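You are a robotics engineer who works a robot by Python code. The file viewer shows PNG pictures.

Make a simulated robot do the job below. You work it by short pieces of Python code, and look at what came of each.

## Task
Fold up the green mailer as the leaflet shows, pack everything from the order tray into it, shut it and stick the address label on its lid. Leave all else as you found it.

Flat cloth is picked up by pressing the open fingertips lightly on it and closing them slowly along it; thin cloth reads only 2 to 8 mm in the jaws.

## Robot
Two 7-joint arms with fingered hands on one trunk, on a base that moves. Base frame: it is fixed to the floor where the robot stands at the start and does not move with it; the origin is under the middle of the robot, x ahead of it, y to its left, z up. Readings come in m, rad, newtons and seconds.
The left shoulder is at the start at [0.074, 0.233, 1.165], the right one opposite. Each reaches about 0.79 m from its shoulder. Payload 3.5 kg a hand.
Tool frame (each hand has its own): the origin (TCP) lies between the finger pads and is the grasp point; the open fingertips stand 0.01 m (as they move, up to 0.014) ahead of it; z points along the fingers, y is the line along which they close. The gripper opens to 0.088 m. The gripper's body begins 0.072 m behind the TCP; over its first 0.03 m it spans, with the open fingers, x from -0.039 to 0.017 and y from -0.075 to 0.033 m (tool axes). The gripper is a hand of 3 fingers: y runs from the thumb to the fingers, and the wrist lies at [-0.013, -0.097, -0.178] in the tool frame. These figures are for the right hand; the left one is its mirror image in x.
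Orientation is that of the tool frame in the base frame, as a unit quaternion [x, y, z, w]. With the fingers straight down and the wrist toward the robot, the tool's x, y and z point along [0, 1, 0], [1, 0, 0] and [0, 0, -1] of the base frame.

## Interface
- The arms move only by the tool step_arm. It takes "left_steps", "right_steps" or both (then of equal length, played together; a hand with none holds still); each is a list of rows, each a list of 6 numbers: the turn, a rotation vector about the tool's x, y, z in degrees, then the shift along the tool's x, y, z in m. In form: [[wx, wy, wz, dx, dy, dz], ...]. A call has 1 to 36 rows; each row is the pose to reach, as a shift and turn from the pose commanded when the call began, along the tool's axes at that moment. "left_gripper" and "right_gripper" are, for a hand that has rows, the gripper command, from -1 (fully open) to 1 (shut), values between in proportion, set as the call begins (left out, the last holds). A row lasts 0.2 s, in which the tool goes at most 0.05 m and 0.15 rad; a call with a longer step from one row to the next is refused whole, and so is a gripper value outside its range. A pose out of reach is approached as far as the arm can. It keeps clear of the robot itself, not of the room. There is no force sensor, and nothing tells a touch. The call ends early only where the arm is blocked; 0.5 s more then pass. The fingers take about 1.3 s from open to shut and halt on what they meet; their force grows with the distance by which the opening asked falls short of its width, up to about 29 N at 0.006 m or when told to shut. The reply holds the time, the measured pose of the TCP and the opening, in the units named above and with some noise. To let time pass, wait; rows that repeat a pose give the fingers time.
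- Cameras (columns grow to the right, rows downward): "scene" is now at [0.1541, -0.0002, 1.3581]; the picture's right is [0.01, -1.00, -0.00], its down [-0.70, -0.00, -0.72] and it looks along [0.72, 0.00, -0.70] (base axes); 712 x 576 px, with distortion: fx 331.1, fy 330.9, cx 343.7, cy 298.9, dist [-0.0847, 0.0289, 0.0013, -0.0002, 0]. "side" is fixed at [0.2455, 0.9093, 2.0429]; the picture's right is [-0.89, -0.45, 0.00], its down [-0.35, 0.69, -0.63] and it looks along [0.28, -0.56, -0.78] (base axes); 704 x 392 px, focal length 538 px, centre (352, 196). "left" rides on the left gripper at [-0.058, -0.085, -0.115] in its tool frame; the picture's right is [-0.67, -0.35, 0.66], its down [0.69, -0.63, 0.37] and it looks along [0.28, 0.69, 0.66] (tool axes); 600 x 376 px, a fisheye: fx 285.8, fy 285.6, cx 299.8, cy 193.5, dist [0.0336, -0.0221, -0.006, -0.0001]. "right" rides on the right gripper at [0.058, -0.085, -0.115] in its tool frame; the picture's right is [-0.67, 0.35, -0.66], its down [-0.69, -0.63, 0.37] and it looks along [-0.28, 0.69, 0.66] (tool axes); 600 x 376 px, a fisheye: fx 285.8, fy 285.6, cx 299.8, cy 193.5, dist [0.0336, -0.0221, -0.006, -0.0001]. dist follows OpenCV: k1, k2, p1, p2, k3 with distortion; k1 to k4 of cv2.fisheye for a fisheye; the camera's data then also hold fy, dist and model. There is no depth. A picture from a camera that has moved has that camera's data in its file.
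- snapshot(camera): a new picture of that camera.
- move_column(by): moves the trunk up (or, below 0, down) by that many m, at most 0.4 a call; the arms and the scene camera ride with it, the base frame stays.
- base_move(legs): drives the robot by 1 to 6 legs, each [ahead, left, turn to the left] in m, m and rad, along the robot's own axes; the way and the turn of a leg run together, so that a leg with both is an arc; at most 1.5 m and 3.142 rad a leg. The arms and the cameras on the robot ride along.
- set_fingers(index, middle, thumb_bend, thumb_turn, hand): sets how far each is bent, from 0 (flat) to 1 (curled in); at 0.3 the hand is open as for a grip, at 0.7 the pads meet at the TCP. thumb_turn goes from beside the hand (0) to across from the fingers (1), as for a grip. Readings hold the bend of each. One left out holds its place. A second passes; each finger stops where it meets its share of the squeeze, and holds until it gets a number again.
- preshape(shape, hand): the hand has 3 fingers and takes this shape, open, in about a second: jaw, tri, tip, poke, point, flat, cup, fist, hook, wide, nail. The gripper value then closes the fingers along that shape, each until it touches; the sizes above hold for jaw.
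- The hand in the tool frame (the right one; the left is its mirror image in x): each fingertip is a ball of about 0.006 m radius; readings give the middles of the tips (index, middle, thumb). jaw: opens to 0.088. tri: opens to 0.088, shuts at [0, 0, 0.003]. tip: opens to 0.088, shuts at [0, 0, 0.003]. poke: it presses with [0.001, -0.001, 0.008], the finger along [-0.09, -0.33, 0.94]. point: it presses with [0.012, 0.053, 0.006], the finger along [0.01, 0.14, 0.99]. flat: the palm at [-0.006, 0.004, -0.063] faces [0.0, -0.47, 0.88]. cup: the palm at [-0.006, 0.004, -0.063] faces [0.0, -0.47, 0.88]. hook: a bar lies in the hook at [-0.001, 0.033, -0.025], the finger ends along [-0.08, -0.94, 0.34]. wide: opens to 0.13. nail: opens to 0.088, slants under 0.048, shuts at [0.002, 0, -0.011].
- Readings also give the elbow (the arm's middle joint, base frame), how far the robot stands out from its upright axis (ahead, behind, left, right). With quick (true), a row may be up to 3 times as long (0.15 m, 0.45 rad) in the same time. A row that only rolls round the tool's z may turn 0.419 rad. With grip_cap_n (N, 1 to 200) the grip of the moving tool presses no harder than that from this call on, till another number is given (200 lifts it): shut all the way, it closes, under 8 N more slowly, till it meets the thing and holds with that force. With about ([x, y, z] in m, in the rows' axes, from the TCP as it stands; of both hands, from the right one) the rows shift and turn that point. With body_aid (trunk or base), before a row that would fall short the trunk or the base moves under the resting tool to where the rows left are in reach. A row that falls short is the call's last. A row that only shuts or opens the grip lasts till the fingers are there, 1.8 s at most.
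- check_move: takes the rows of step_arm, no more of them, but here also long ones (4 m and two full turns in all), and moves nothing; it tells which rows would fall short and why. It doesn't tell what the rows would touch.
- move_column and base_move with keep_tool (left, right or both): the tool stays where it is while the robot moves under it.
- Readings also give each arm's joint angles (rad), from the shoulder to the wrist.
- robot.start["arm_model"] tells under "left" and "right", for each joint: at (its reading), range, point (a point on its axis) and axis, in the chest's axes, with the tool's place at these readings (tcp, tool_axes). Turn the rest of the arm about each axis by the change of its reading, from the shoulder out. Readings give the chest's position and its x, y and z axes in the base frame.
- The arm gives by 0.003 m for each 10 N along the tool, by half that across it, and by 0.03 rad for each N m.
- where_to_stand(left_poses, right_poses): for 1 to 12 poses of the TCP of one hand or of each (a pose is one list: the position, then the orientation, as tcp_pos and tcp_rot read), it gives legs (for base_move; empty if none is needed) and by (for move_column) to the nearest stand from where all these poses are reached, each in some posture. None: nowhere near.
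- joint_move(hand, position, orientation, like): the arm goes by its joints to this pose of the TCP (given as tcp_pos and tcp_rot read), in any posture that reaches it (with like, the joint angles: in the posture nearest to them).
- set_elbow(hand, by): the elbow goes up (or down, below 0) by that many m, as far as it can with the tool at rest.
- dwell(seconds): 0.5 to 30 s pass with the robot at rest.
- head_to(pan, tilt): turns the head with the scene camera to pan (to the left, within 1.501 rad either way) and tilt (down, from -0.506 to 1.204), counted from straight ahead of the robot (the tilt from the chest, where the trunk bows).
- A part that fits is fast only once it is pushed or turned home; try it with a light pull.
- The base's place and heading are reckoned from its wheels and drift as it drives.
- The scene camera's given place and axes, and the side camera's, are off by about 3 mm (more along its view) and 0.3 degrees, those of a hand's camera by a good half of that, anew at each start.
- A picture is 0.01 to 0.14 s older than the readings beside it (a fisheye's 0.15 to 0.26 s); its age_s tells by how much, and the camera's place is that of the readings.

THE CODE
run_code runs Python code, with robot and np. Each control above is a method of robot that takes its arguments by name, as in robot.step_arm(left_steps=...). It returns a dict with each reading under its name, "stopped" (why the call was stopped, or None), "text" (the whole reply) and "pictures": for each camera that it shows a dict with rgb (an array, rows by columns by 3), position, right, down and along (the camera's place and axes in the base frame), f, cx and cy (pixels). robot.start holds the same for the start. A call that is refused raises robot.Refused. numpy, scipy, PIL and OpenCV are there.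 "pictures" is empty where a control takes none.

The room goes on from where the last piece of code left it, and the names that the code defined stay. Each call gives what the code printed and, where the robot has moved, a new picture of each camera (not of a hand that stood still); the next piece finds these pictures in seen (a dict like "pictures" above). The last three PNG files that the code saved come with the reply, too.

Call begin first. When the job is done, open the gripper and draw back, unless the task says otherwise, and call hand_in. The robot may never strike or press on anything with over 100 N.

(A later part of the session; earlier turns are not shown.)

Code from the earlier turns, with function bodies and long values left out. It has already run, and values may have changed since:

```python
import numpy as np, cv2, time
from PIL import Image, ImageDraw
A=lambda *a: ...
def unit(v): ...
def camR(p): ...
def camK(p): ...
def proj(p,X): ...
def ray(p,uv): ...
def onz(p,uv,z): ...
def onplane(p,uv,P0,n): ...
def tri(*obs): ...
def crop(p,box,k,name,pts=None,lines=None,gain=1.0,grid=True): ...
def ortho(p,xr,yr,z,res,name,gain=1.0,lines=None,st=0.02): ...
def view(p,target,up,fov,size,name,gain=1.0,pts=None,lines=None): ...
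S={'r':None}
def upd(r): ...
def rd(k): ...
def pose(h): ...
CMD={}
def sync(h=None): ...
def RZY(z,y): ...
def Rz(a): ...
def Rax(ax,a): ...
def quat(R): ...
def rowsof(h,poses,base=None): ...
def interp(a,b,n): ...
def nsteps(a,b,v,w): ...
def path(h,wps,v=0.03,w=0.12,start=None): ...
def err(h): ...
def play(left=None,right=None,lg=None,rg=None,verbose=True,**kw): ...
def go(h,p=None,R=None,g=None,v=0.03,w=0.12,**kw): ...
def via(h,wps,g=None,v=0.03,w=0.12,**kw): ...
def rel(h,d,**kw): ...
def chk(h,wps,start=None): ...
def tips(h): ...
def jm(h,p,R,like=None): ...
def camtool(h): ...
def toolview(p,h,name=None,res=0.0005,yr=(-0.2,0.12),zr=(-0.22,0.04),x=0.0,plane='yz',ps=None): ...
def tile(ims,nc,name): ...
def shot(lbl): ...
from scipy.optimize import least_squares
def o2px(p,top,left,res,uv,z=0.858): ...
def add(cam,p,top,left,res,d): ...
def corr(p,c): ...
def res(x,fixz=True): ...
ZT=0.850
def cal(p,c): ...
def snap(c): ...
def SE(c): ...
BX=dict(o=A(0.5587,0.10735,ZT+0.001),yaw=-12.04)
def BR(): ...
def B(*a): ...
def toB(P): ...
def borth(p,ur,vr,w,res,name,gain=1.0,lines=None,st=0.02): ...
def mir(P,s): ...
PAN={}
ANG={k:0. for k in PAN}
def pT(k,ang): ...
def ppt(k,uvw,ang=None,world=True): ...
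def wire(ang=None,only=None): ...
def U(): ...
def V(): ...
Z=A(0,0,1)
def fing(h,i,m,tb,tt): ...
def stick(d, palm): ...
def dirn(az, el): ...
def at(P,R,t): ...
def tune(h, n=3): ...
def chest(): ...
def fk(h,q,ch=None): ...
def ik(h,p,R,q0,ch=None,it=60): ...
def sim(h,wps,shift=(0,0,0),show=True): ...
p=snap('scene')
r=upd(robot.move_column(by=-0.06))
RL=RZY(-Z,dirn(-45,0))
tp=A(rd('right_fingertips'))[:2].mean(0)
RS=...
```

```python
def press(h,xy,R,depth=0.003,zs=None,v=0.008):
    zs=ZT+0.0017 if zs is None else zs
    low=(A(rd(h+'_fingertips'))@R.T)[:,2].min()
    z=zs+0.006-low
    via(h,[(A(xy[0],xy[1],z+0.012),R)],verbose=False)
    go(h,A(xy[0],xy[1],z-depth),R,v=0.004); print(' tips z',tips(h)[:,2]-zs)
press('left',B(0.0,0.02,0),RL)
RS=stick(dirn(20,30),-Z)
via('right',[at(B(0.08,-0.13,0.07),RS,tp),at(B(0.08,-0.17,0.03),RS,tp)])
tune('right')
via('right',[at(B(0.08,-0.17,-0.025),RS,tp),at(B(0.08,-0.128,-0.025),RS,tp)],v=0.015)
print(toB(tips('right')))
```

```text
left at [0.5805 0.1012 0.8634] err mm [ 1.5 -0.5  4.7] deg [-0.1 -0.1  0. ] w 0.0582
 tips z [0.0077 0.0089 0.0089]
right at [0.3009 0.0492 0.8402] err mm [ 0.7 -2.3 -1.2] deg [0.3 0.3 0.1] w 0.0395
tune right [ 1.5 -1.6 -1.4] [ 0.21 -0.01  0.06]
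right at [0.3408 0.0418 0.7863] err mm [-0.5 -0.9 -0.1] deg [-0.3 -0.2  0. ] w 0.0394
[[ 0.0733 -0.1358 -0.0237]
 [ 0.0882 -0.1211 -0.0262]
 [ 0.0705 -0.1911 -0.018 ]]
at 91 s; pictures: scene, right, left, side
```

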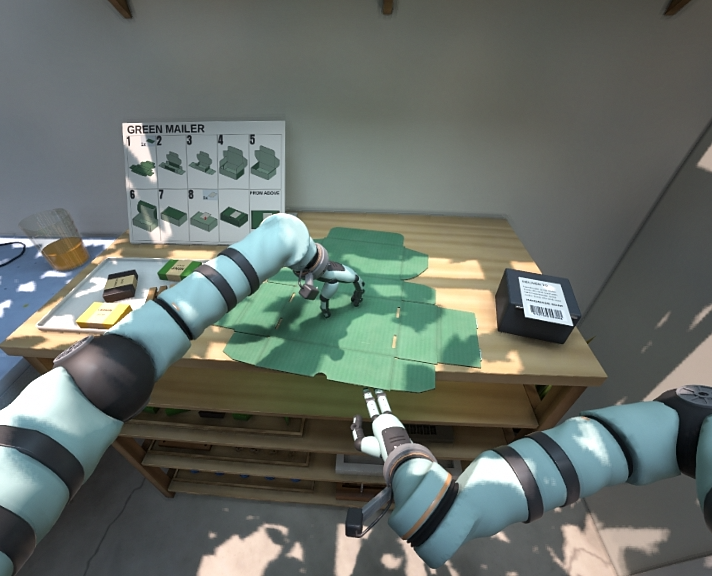

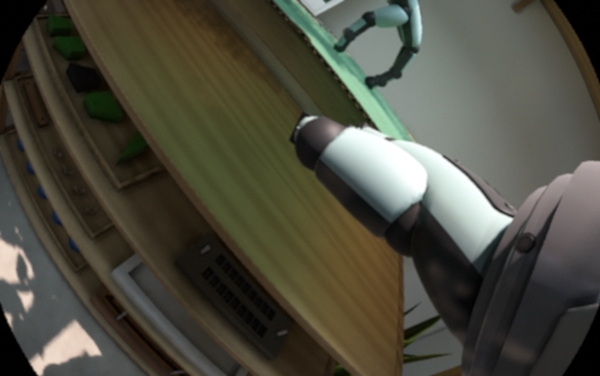

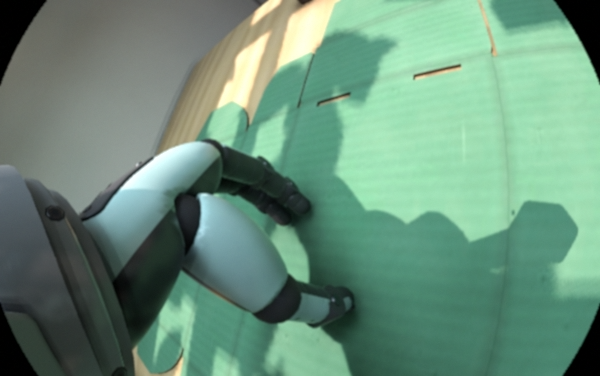

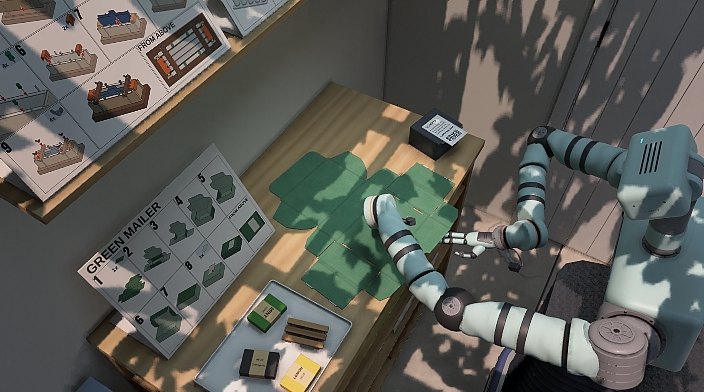

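```python
tm=A(rd('right_fingertips'))[1]
def fpt(th,r=0.052,off=0.008,u=0.085):
    t=np.radians(th); return B(u,-0.0745-r*np.cos(t)-off*np.sin(t), r*np.sin(t)-off*np.cos(t))
via('right',[at(fpt(th),RS,tm) for th in (0,10,20,30,45)],v=0.008)
p1=snap('scene'); l1=snap('left')
via('right',[at(fpt(th),RS,tm) for th in (55,65,75,85,90)],v=0.008)
p2=snap('scene'); l2=snap('left')
ims=[crop(p1,(200,230,500,430),3,None,lines=wire({'F':45})),crop(p2,(200,230,500,430),3,None,lines=wire({'F':90})),
 crop(l1,(200,0,600,376),1.6,None,lines=wire({'F':45})),crop(l2,(200,0,600,376),1.6,None,lines=wire({'F':90}))]
tile(ims,2,'a.png')
```

```text
right at [0.3429 0.0457 0.8424] err mm [-2.5  1.3 -1.4] deg [-0.1  0.6 -0.2] w 0.0395
right at [0.3782 0.038  0.8659] err mm [-0.9  0.8  1.2] deg [-0.2 -0.3 -0. ] w 0.0395
at 96 s; pictures: scene, right, left, side, a.png
```

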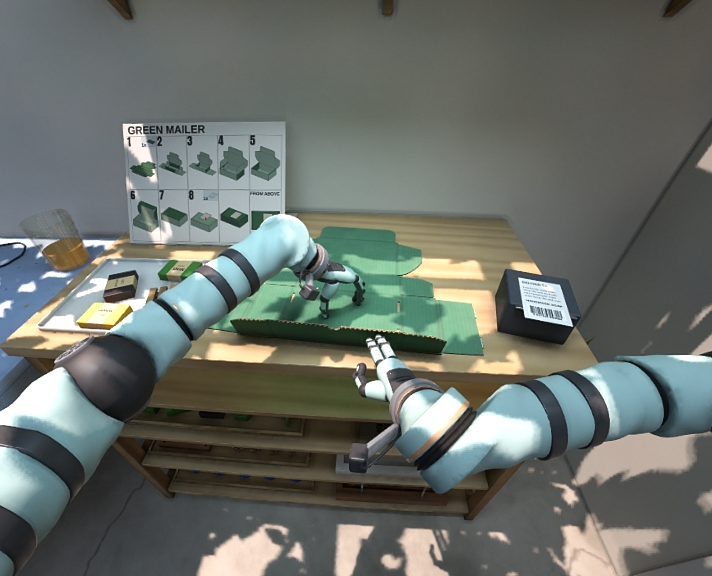

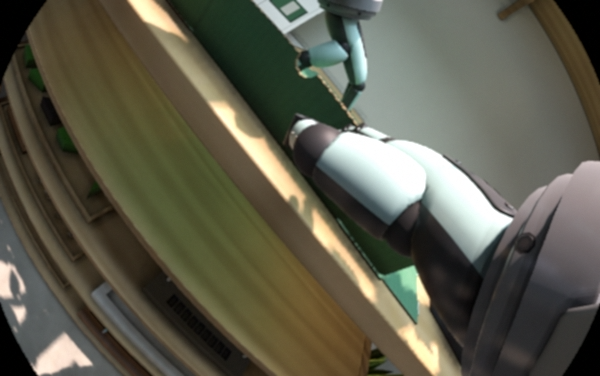

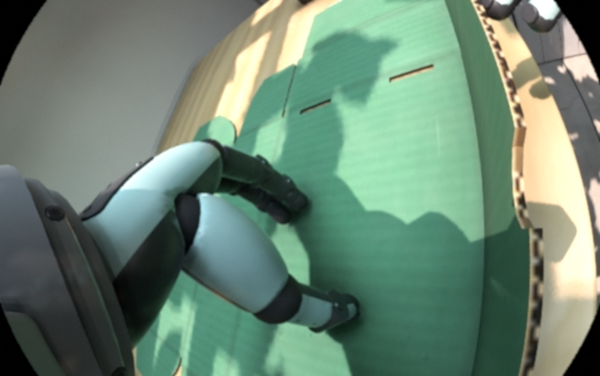

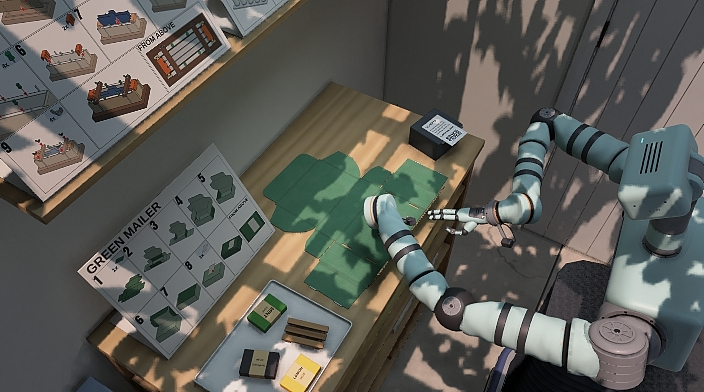

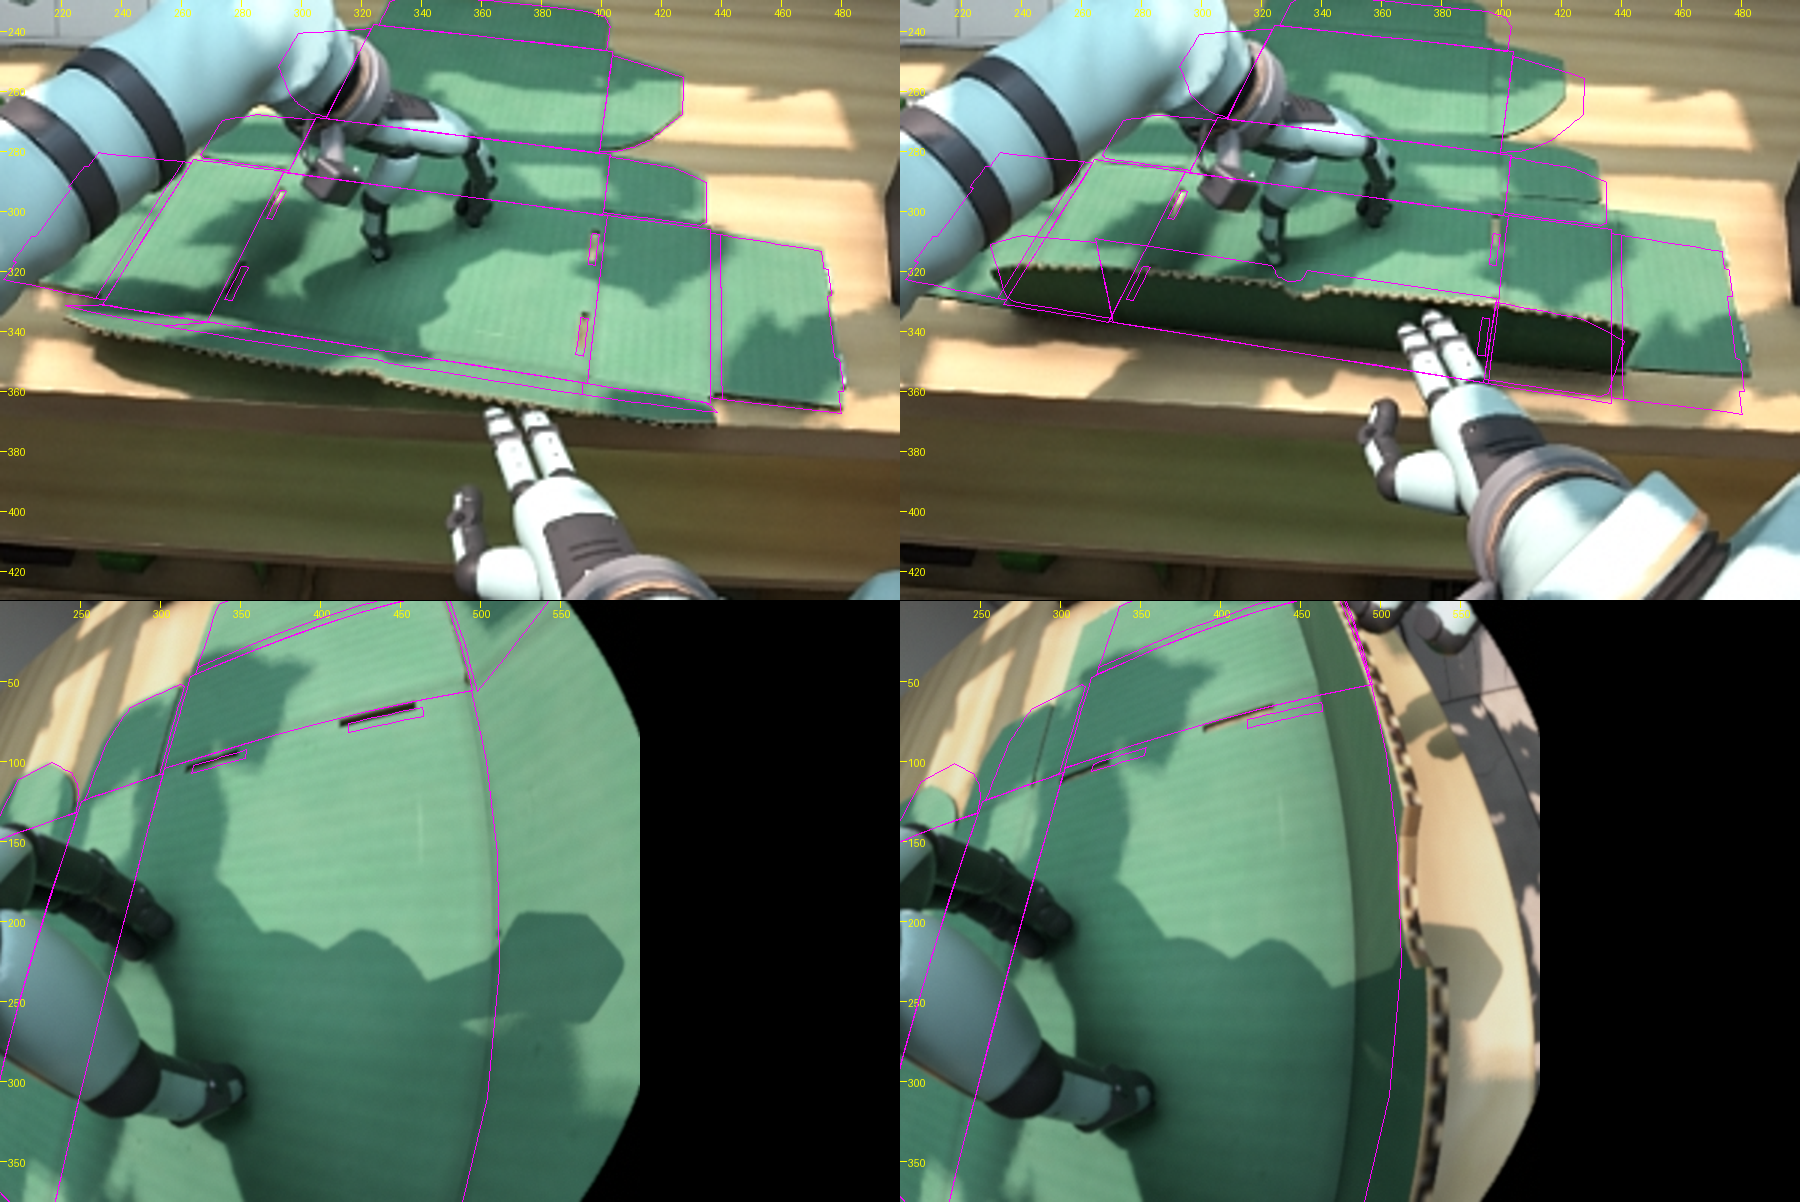

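```python
from scipy.optimize import minimize
def getx(free):
    return np.array([BX['o'][0]*1000 if k=='x' else BX['o'][1]*1000 if k=='y' else BX['yaw'] if k=='yaw' else ANG[k] for k in free],float)
def setx(free,x):
    for k,v in zip(free,x):
        if k=='x': BX['o'][0]=v/1000
        elif k=='y': BX['o'][1]=v/1000
        elif k=='yaw': BX['yaw']=float(v)
        else: ANG[k]=float(v)
def state(): return 'o %s yaw %.1f '%(BX['o'].round(4),BX['yaw'])+' '.join('%s=%.0f'%(k,v) for k,v in ANG.items() if abs(v)>0.5)
def fit(obs,free):
    # obs: (pic,panel,(u,v),(px,py)) or (pic,panel,[(u,v),(u,v)],(px,py)) for a point on an edge
    def f(x):
        setx(free,x); r=[]
        for p,k,uv,px in obs:
            if np.ndim(uv)==1: r+=list(proj(p,ppt(k,uv))-A(px))
            else:
                a,b=ppt(k,uv)-p['position']; r.append(np.dot(unit(np.cross(a,b)),ray(p,px))*p['f'])
        return np.array(r)
    s=least_squares(f,getx(free),loss='soft_l1'); r=f(s.x); print(state(),'res',r.round(1))
def masks(p):
    hsv=cv2.cvtColor(p['rgb'],cv2.COLOR_RGB2HSV).astype(float); H,Sa,Va=hsv[...,0]*2,hsv[...,1]/255,hsv[...,2]/255
    g=(H>100)&(H<168)&(Sa>0.2)&(Va>0.06); t=((H<70)|(H>340))&(Sa>0.13)&(Va>0.22)
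    return g,t
def render(p,k=2,box=None):
    h,w=p['rgb'].shape[:2]; m=np.zeros((h*k,w*k),np.uint8)
    for n,v in PAN.items():
        L=ppt(n,v[3]+v[3][:1]); Q=np.concatenate([np.linspace(L[i],L[i+1],6 if p.get('model')=='fisheye' else 2,endpoint=False) for i in range(len(L)-1)])
        uv=proj(p,Q); uv=uv[uv[:,0]>-5000]
        if len(uv)>2: cv2.fillPoly(m,[np.round(((uv+.5)*k-.5)*16).astype(np.int32)],255,cv2.LINE_8,4)
    return cv2.resize(m,(w,h),interpolation=cv2.INTER_AREA)/255.
def sfit(pics,free,step=3.0):
    D=[]
    for p in pics:
        g,t=masks(p); near=cv2.dilate((render(p,1)>0).astype(np.uint8),np.ones((31,31)))>0
        D.append((p,(t&near).astype(float)-(g&near).astype(float)))
    def f(x):
        setx(free,x); return sum((render(p)*W).sum() for p,W in D)
    x0=getx(free); sx=np.vstack([x0]+[x0+np.eye(len(x0))[i]*(step/3 if k=='yaw' else step if k in 'xy' else 2*step) for i,k in enumerate(free)])
    s=minimize(f,x0,method='Nelder-Mead',options=dict(initial_simplex=sx,xatol=0.1,fatol=0.5,maxfev=400)); f(s.x); print(state())
fit([(p2,'Ir',(259.3,68.3),(471.5,303.2)),(p2,'Ir',(259.3,-68.3),(482.8,354.8)),(p2,'Wr',(165,261),(420.2,249.5)),(p2,'eFr',(183,-126),(445.8,340.2)),(p2,'eFl',(-183,-126),(229.8,319.8)),(p2,'F',(0,-133),(336.2,328.5))],['x','y','yaw','F'])
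t0=time.time(); sfit([p2],['x','y','yaw']); print(time.time()-t0)
g,t=masks(p2); im=p2['rgb'].copy(); im[g]=(0,255,0); im[t]=(255,200,0); Image.fromarray(im).save('b.png')
tile([crop(p2,(190,210,500,380),3,None,lines=wire()),crop(l2,(200,0,600,376),1.6,None,lines=wire())],2,'a.png')
print(toB(tips('right')),toB(tips('left')))
```

```text
o [0.5682 0.1009 0.851 ] yaw -7.5 F=74 res [-0.8  0.2  0.1 -0.3  0.2  0.4  0.7  0.2  0.6  0.2 -1.5 -0.4]
o [0.569  0.1016 0.851 ] yaw -7.8 F=74
0.7093310356140137
[[ 0.059  -0.1135  0.0562]
 [ 0.0742 -0.101   0.0533]
 [ 0.0536 -0.1681  0.061 ]] [[ 0.0281  0.0285  0.0092]
 [ 0.0191  0.0398  0.0101]
 [-0.0291 -0.016   0.0103]]
at 96 s; pictures: b.png, a.png
```

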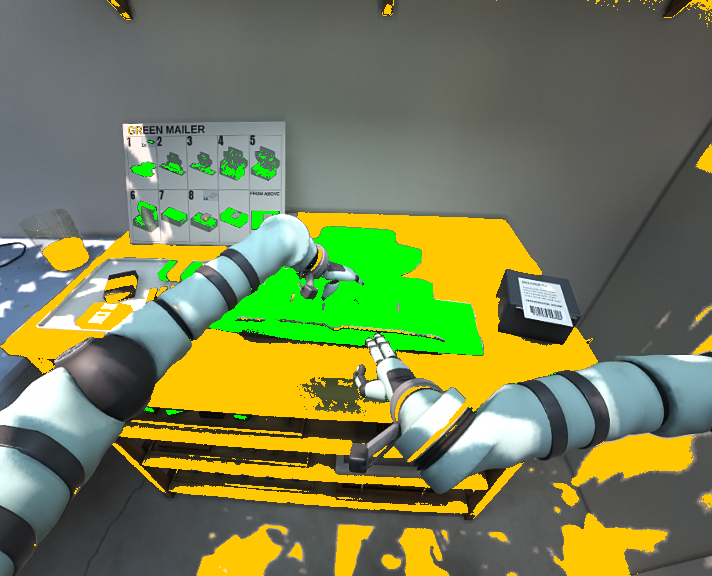

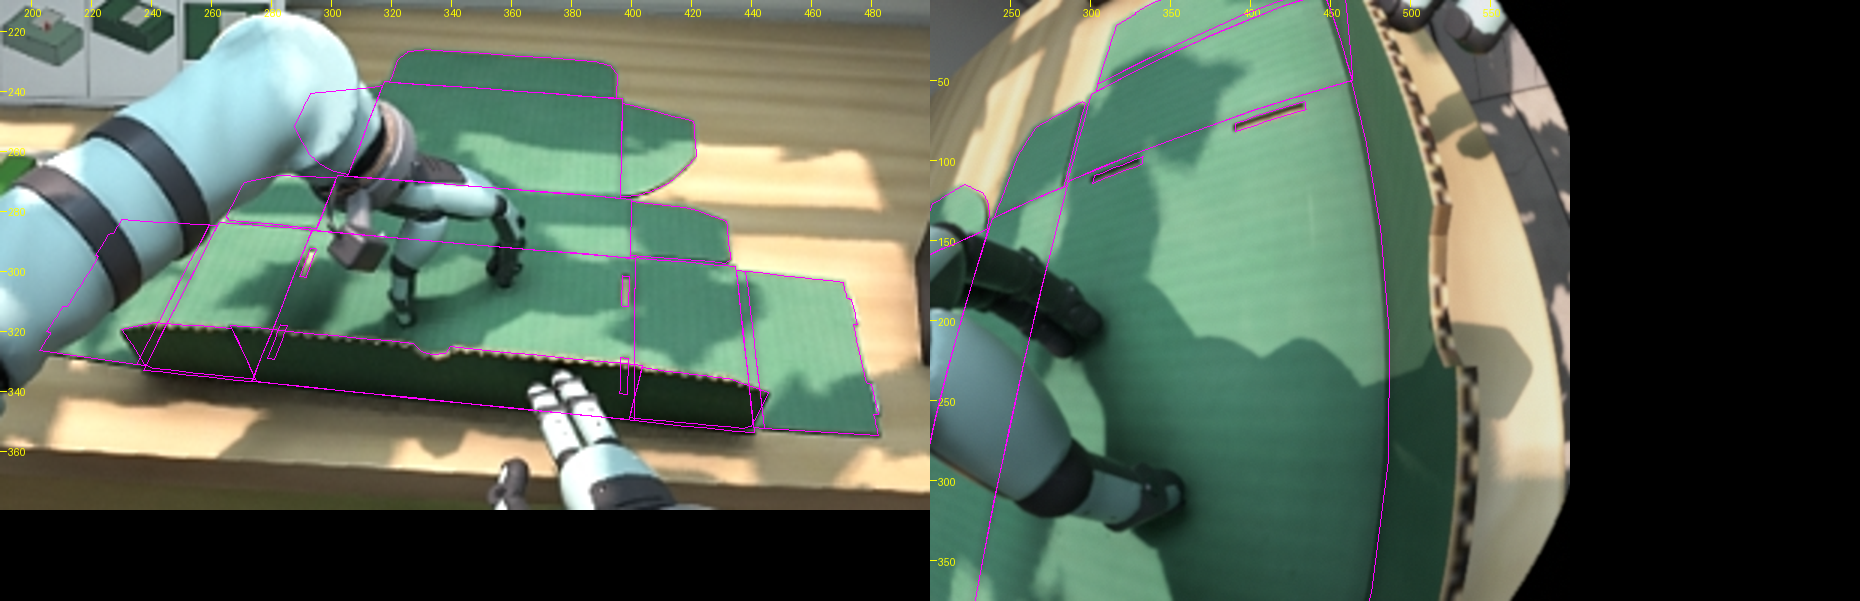

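```python
print(rd('left_joint angles'),rd('left_fingertips'),err('left'),rd('chest position'))
for i in range(3):
    rel('left',[0,0,-0.0015]); print(rd('left_joint angles'),rd('left_fingertips'),tips('left')[:,2]-ZT)
print(S['r']['text'][:400])
```

```text
[1.468, 0.377, -0.813, 0.84, 1.663, -1.253, -0.058] [[-0.0048, 0.0351, 0.0038], [0.0096, 0.0357, 0.0029], [-0.001, -0.0373, 0.0019]] (array([-0.0007,  0.0002,  0.0049]), array([-0.6265, -0.3048,  0.1423])) [-0.0645, 0.1004, 1.0919]
left at [0.5783 0.1003 0.8618] err mm [-0.7 -1.4  4.6] deg [-0.4 -0.3  0. ] w 0.057
[1.468, 0.377, -0.813, 0.838, 1.665, -1.255, -0.058] [[-0.0048, 0.0351, 0.0038], [0.009, 0.0349, 0.003], [-0.0003, -0.0358, 0.0016]] [0.0083 0.0091 0.0099]
left at [0.5784 0.1003 0.8622] err mm [-0.6 -1.4  6.5] deg [-0.5 -0.3  0. ] w 0.0589
[1.468, 0.377, -0.813, 0.836, 1.663, -1.251, -0.058] [[-0.0048, 0.0351, 0.0038], [0.0093, 0.0346, 0.0037], [-0.0002, -0.0356, 0.0035]] [0.0088 0.0088 0.0083]
left at [0.5781 0.1002 0.8619] err mm [-0.9 -1.5  7.7] deg [-0.2 -0.3  0. ] w 0.0583
[1.473, 0.37, -0.813, 0.824, 1.665, -1.257, -0.063] [[-0.0048, 0.0351, 0.0038], [0.009, 0.0347, 0.0036], [-0.0002, -0.0356, 0.0035]] [0.0083 0.0085 0.0082]
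time: 98.4
left_tcp_pos: [0.5781, 0.1002, 0.8619]
left_tcp_rot: [0.959, 0.284, 0.002, 0.002]
left_grip_width: 0.0583
left_shape: jaw
left_bend: [0.44, 0.45, 0.43, 0.99]
left_fingertips: [[-0.0048, 0.0351, 0.0038], [0.009, 0.0347, 0.0036], [-0.0002, -0.0356, 0.0035]]
left_joint angles: [1.473, 0.37, -0.813, 0.824, 1.665, -1.257, -0.063]
left_elbow: [0.2872, 0.34, 1.0241]
right_tcp_pos: [0.3779, 0.0
at 98 s; pictures: scene, side
```

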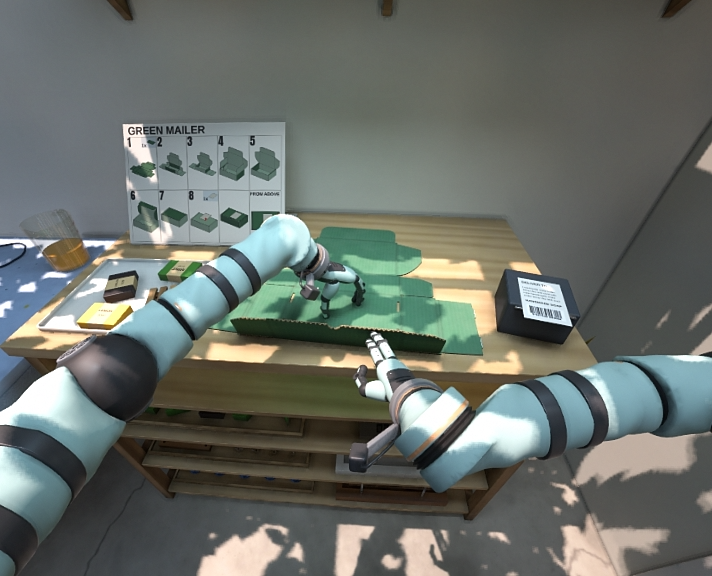

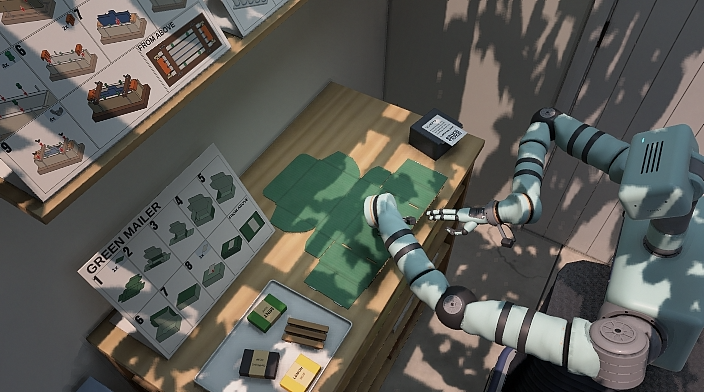

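```python
go('right',*at(B(0.03,-0.16,0.05),RS,tm),v=0.008)
robot.dwell(seconds=1)
p=snap('scene'); l=snap('left')
tile([crop(p,(190,210,500,380),3,None,lines=wire({'F':50})),crop(l,(200,0,600,376),1.6,None,lines=wire({'F':50}))],2,'a.png')
for i in range(8):
    rel('left',[0,0,0.0015],verbose=False); print(CMD['left'][0][2].round(4),pose('left')[0],err('left')[1].round(1),tips('left')[:,2]-ZT)
```

```text
right at [0.3244 0.0913 0.8627] err mm [-0.1  0.5 -0. ] deg [-0.1 -0.1 -0. ] w 0.0398
0.8557 [0.5795 0.1006 0.8626] [-0.3 -0.3 -0.2] [0.009  0.0096 0.0096]
0.8572 [0.5796 0.1004 0.8628] [-0.3 -0.2 -0.2] [0.0092 0.0097 0.0089]
0.8587 [0.579  0.1002 0.8629] [-0.4 -0.2 -0.1] [0.0094 0.0099 0.0101]
0.8602 [0.5794 0.1001 0.863 ] [-0.4 -0.2 -0.1] [0.0095 0.0095 0.011 ]
0.8617 [0.5788 0.1015 0.8633] [-0.2 -0.1 -0.1] [0.0096 0.01   0.0112]
0.8632 [0.5771 0.1018 0.8639] [-0.3  0.  -0.1] [0.0102 0.0101 0.0118]
0.8647 [0.5786 0.1038 0.8646] [-0.1  0.2  0. ] [0.0108 0.0114 0.0126]
0.8662 [0.5788 0.1021 0.866 ] [-0.1  0.2  0. ] [0.0122 0.0128 0.014 ]
at 107 s; pictures: scene, right, left, side, a.png
```

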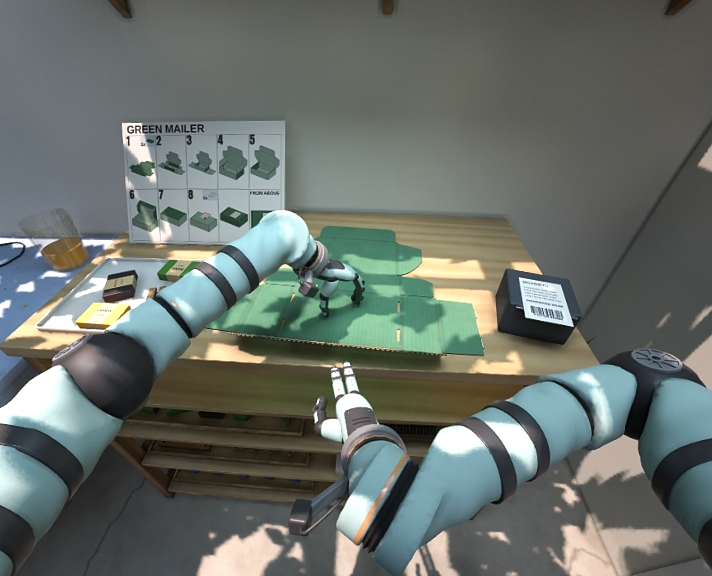

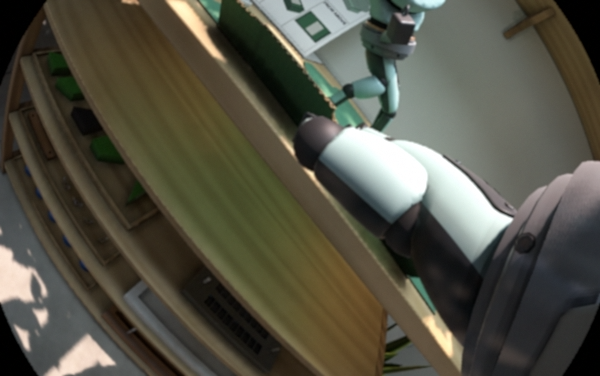

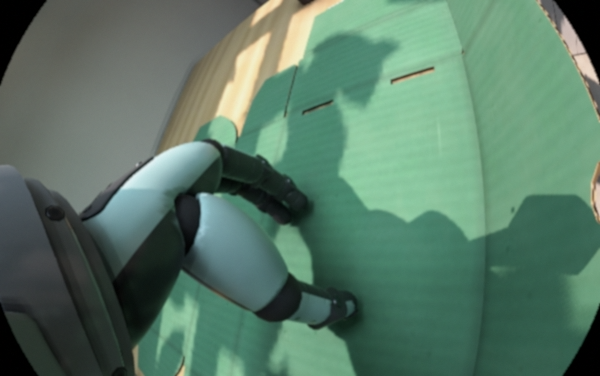

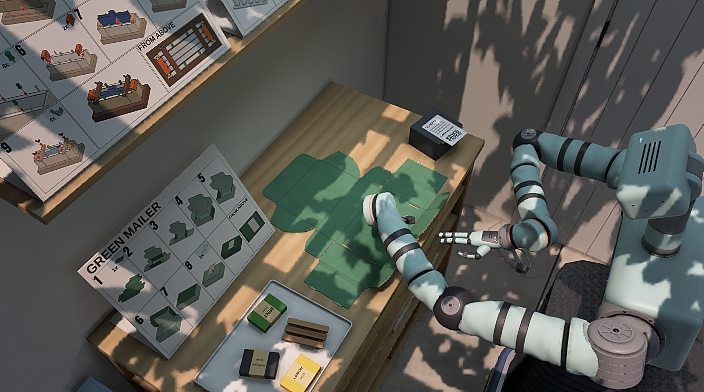

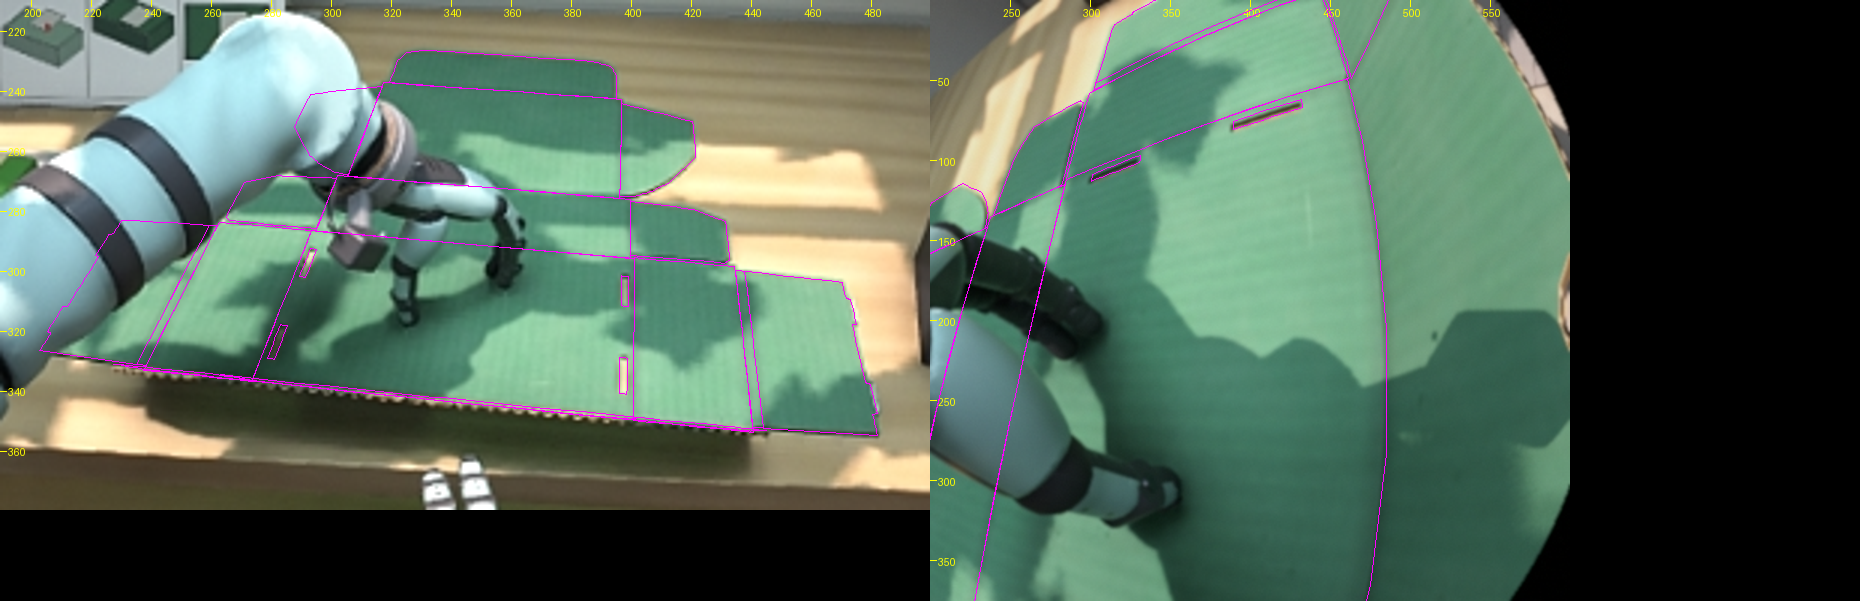

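```python
def press(h,xy,R,depth=0.006,zs=None):
    zs=ZT+0.0017 if zs is None else zs
    low=(A(rd(h+'_fingertips'))@R.T)[:,2].min()
    z=zs+0.0075-low
    via(h,[(A(xy[0],xy[1],z+0.012),R)],verbose=False)
    go(h,A(xy[0],xy[1],z-depth),R,v=0.004); print(' tips z',tips(h)[:,2]-zs)
rel('left',[0,0,0.012],verbose=False)
press('left',B(0.01,0.02,0),RL,0.007)
def fpt(th,r=0.05,off=0.008,u=0.025):
    t=np.radians(th); return B(u,-0.0745-r*np.cos(t)-off*np.sin(t), r*np.sin(t)-off*np.cos(t))
via('right',[at(B(0.025,-0.165,0.022),RS,tm),at(fpt(35),RS,tm)],v=0.015)
via('right',[at(fpt(th),RS,tm) for th in (45,55,65,75,85,95,105,112)],v=0.008)
p2=snap('scene'); l2=snap('left')
via('right',[at(fpt(th),RS,tm) for th in (100,85,70,60)],v=0.012)
robot.dwell(seconds=1)
p=snap('scene'); l=snap('left')
sfit([p],['x','y','yaw'])
tile([crop(p2,(190,210,500,380),3,None,lines=wire({'F':112})),crop(l2,(200,0,600,376),1.6,None,lines=wire({'F':112})),crop(p,(190,210,500,380),3,None,lines=wire({'F':85})),crop(l,(200,0,600,376),1.6,None,lines=wire({'F':85}))],2,'a.png')
```

```text
left at [0.5863 0.0889 0.8627] err mm [-1.2 -0.1  6.7] deg [-0.1 -0.1  0. ] w 0.0563
 tips z [0.0073 0.0078 0.0089]
right at [0.3645 0.0906 0.8356] err mm [-0.3  0.3  0.8] deg [-0.2 -0.  -0. ] w 0.0398
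right at [0.4208 0.0837 0.8629] err mm [-0.3  1.1  0.8] deg [-0.2 -0.7 -0.2] w 0.0397
right at [0.3771 0.089  0.8516] err mm [-1.2  0.5 -0.4] deg [-0.2 -0.1 -0.1] w 0.04
o [0.5687 0.1013 0.851 ] yaw -7.5 F=74
at 117 s; pictures: scene, right, left, side, a.png
```

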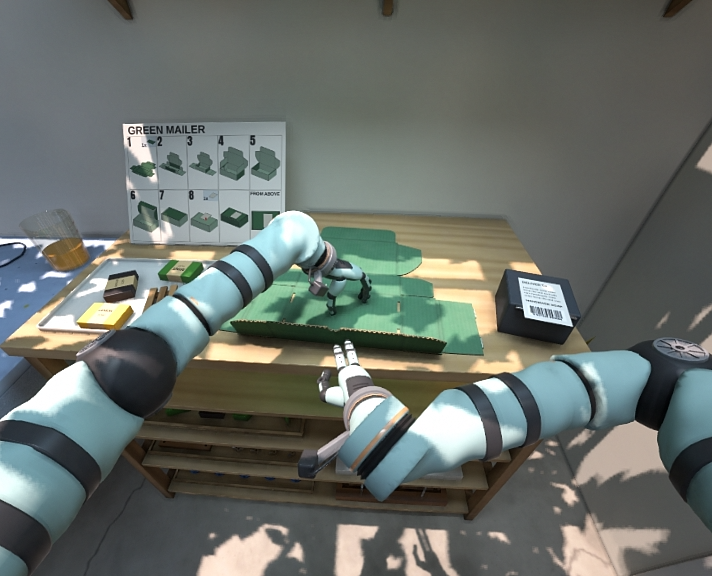

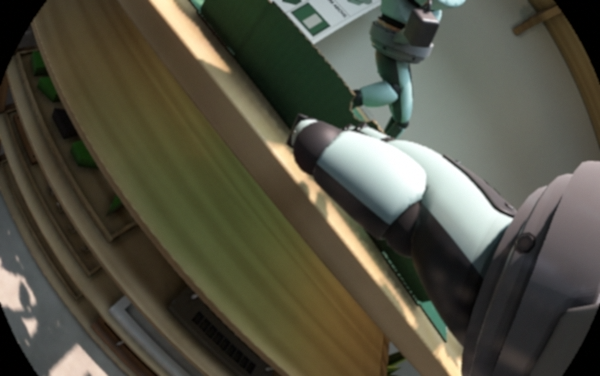

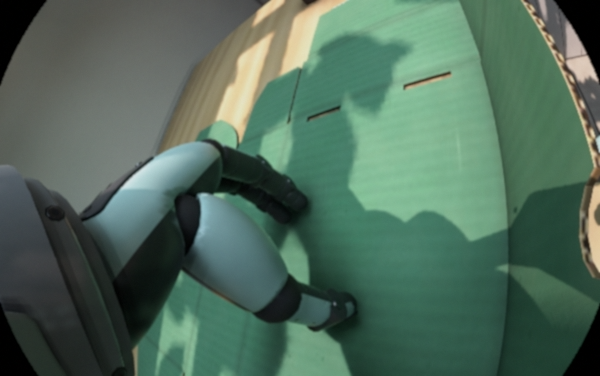

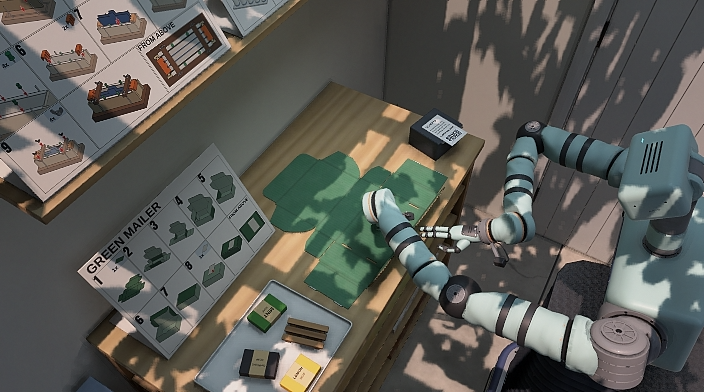

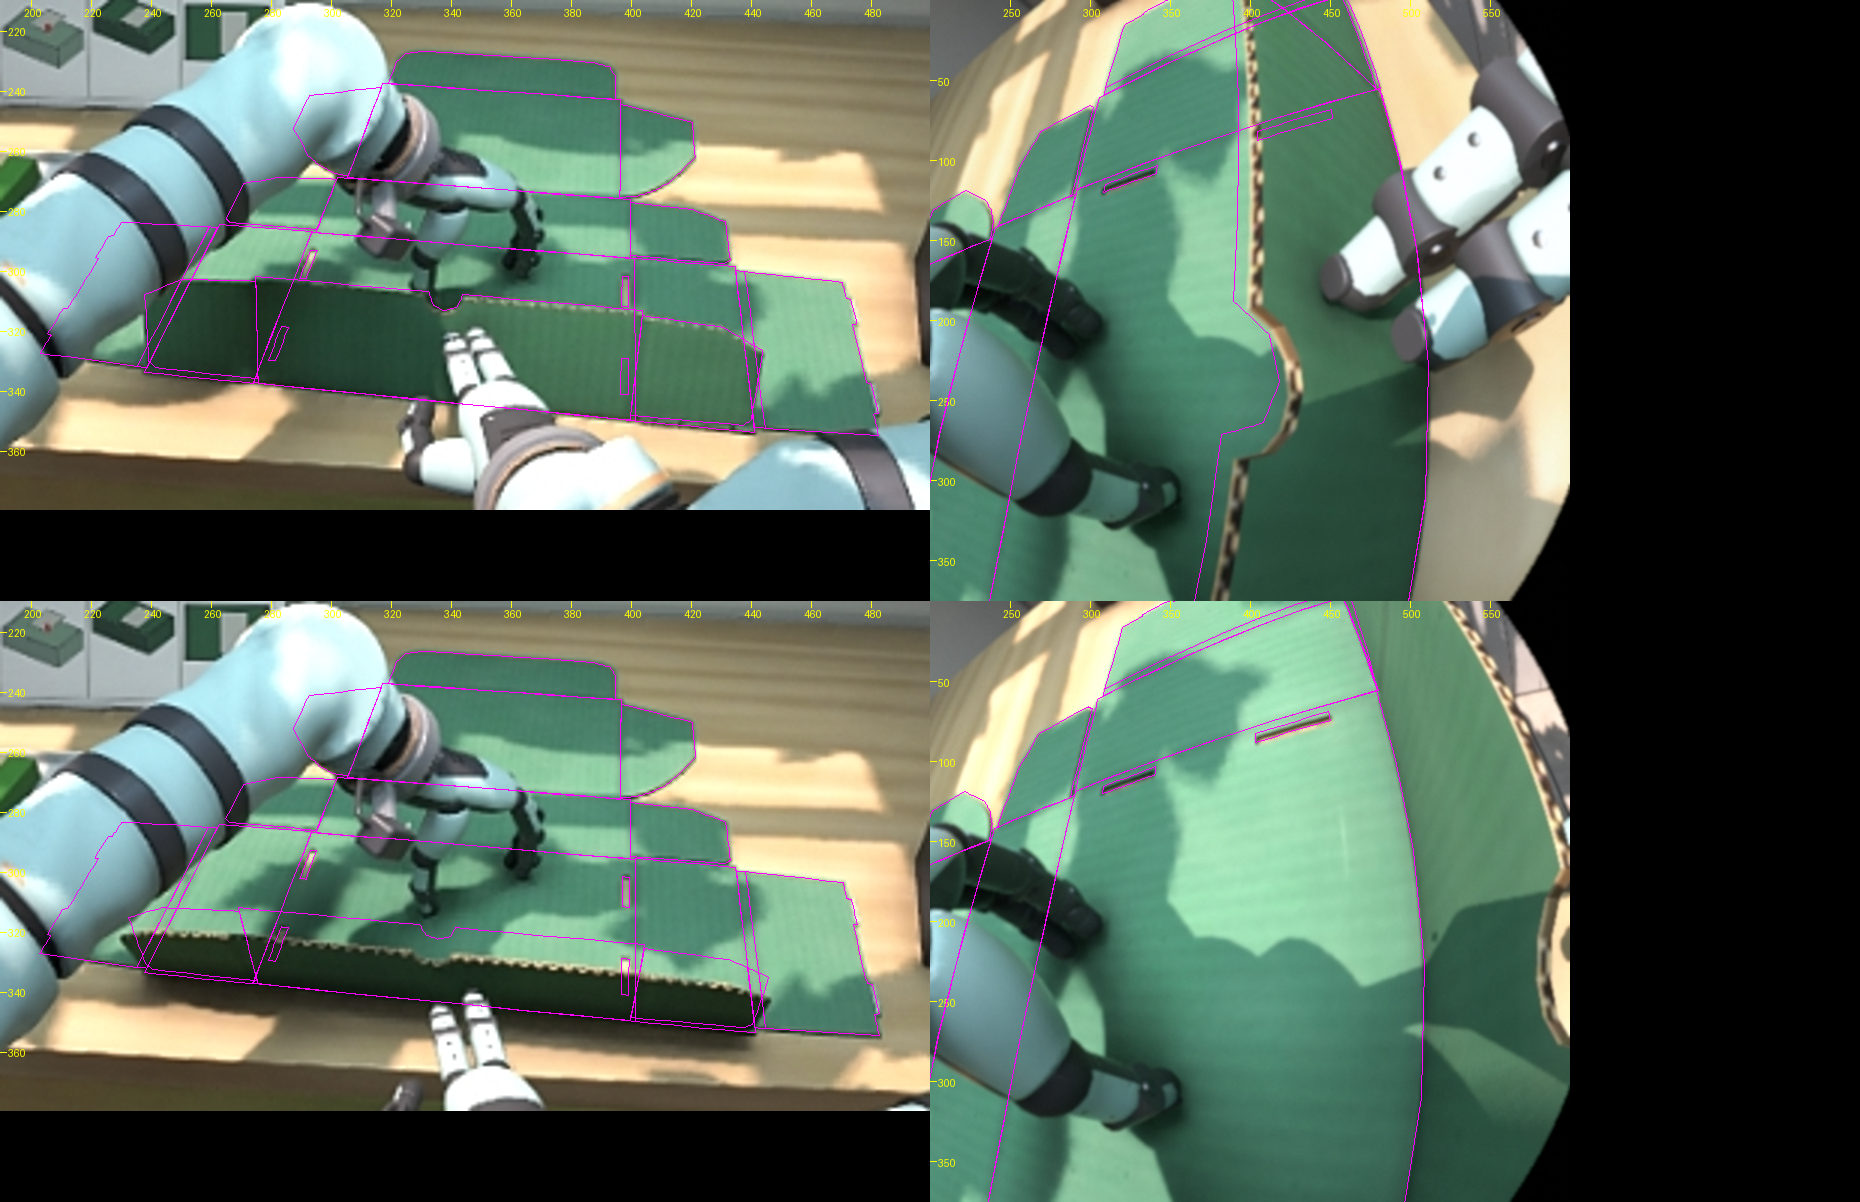

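```python
rel('left',[0,0,0.018],verbose=False)
press('left',B(0.01,0.036,0),RL,0.007)
via('right',[at(fpt(th,u=0.035),RS,tm) for th in (62,75,85,95,105,115,125,133,140)],v=0.008)
robot.dwell(seconds=1)
p2=snap('scene'); l2=snap('left')
via('right',[at(fpt(th,u=0.035),RS,tm) for th in (125,110,95,80,70)],v=0.012)
robot.dwell(seconds=1)
p=snap('scene'); l=snap('left')
ANG['F']=88
tile([crop(p2,(190,210,500,380),3,None,lines=wire({'F':140})),crop(l2,(200,0,600,376),1.6,None,lines=wire({'F':140})),crop(p,(190,210,500,380),3,None,lines=wire()),crop(l,(200,0,600,376),1.6,None,lines=wire())],2,'a.png')
```

```text
left at [0.6049 0.0862 0.8626] err mm [ 1.8 -0.5  5.9] deg [-0.3 -0.1  0.1] w 0.0567
 tips z [0.0081 0.0083 0.0089]
right at [0.4401 0.0682 0.8534] err mm [-1.1 -1.1  2.4] deg [-0.3 -1.  -0.1] w 0.0399
right at [0.3833 0.0777 0.856 ] err mm [-0.6  0.9 -1. ] deg [-0.2 -0.  -0.1] w 0.0398
at 128 s; pictures: scene, right, left, side, a.png
```

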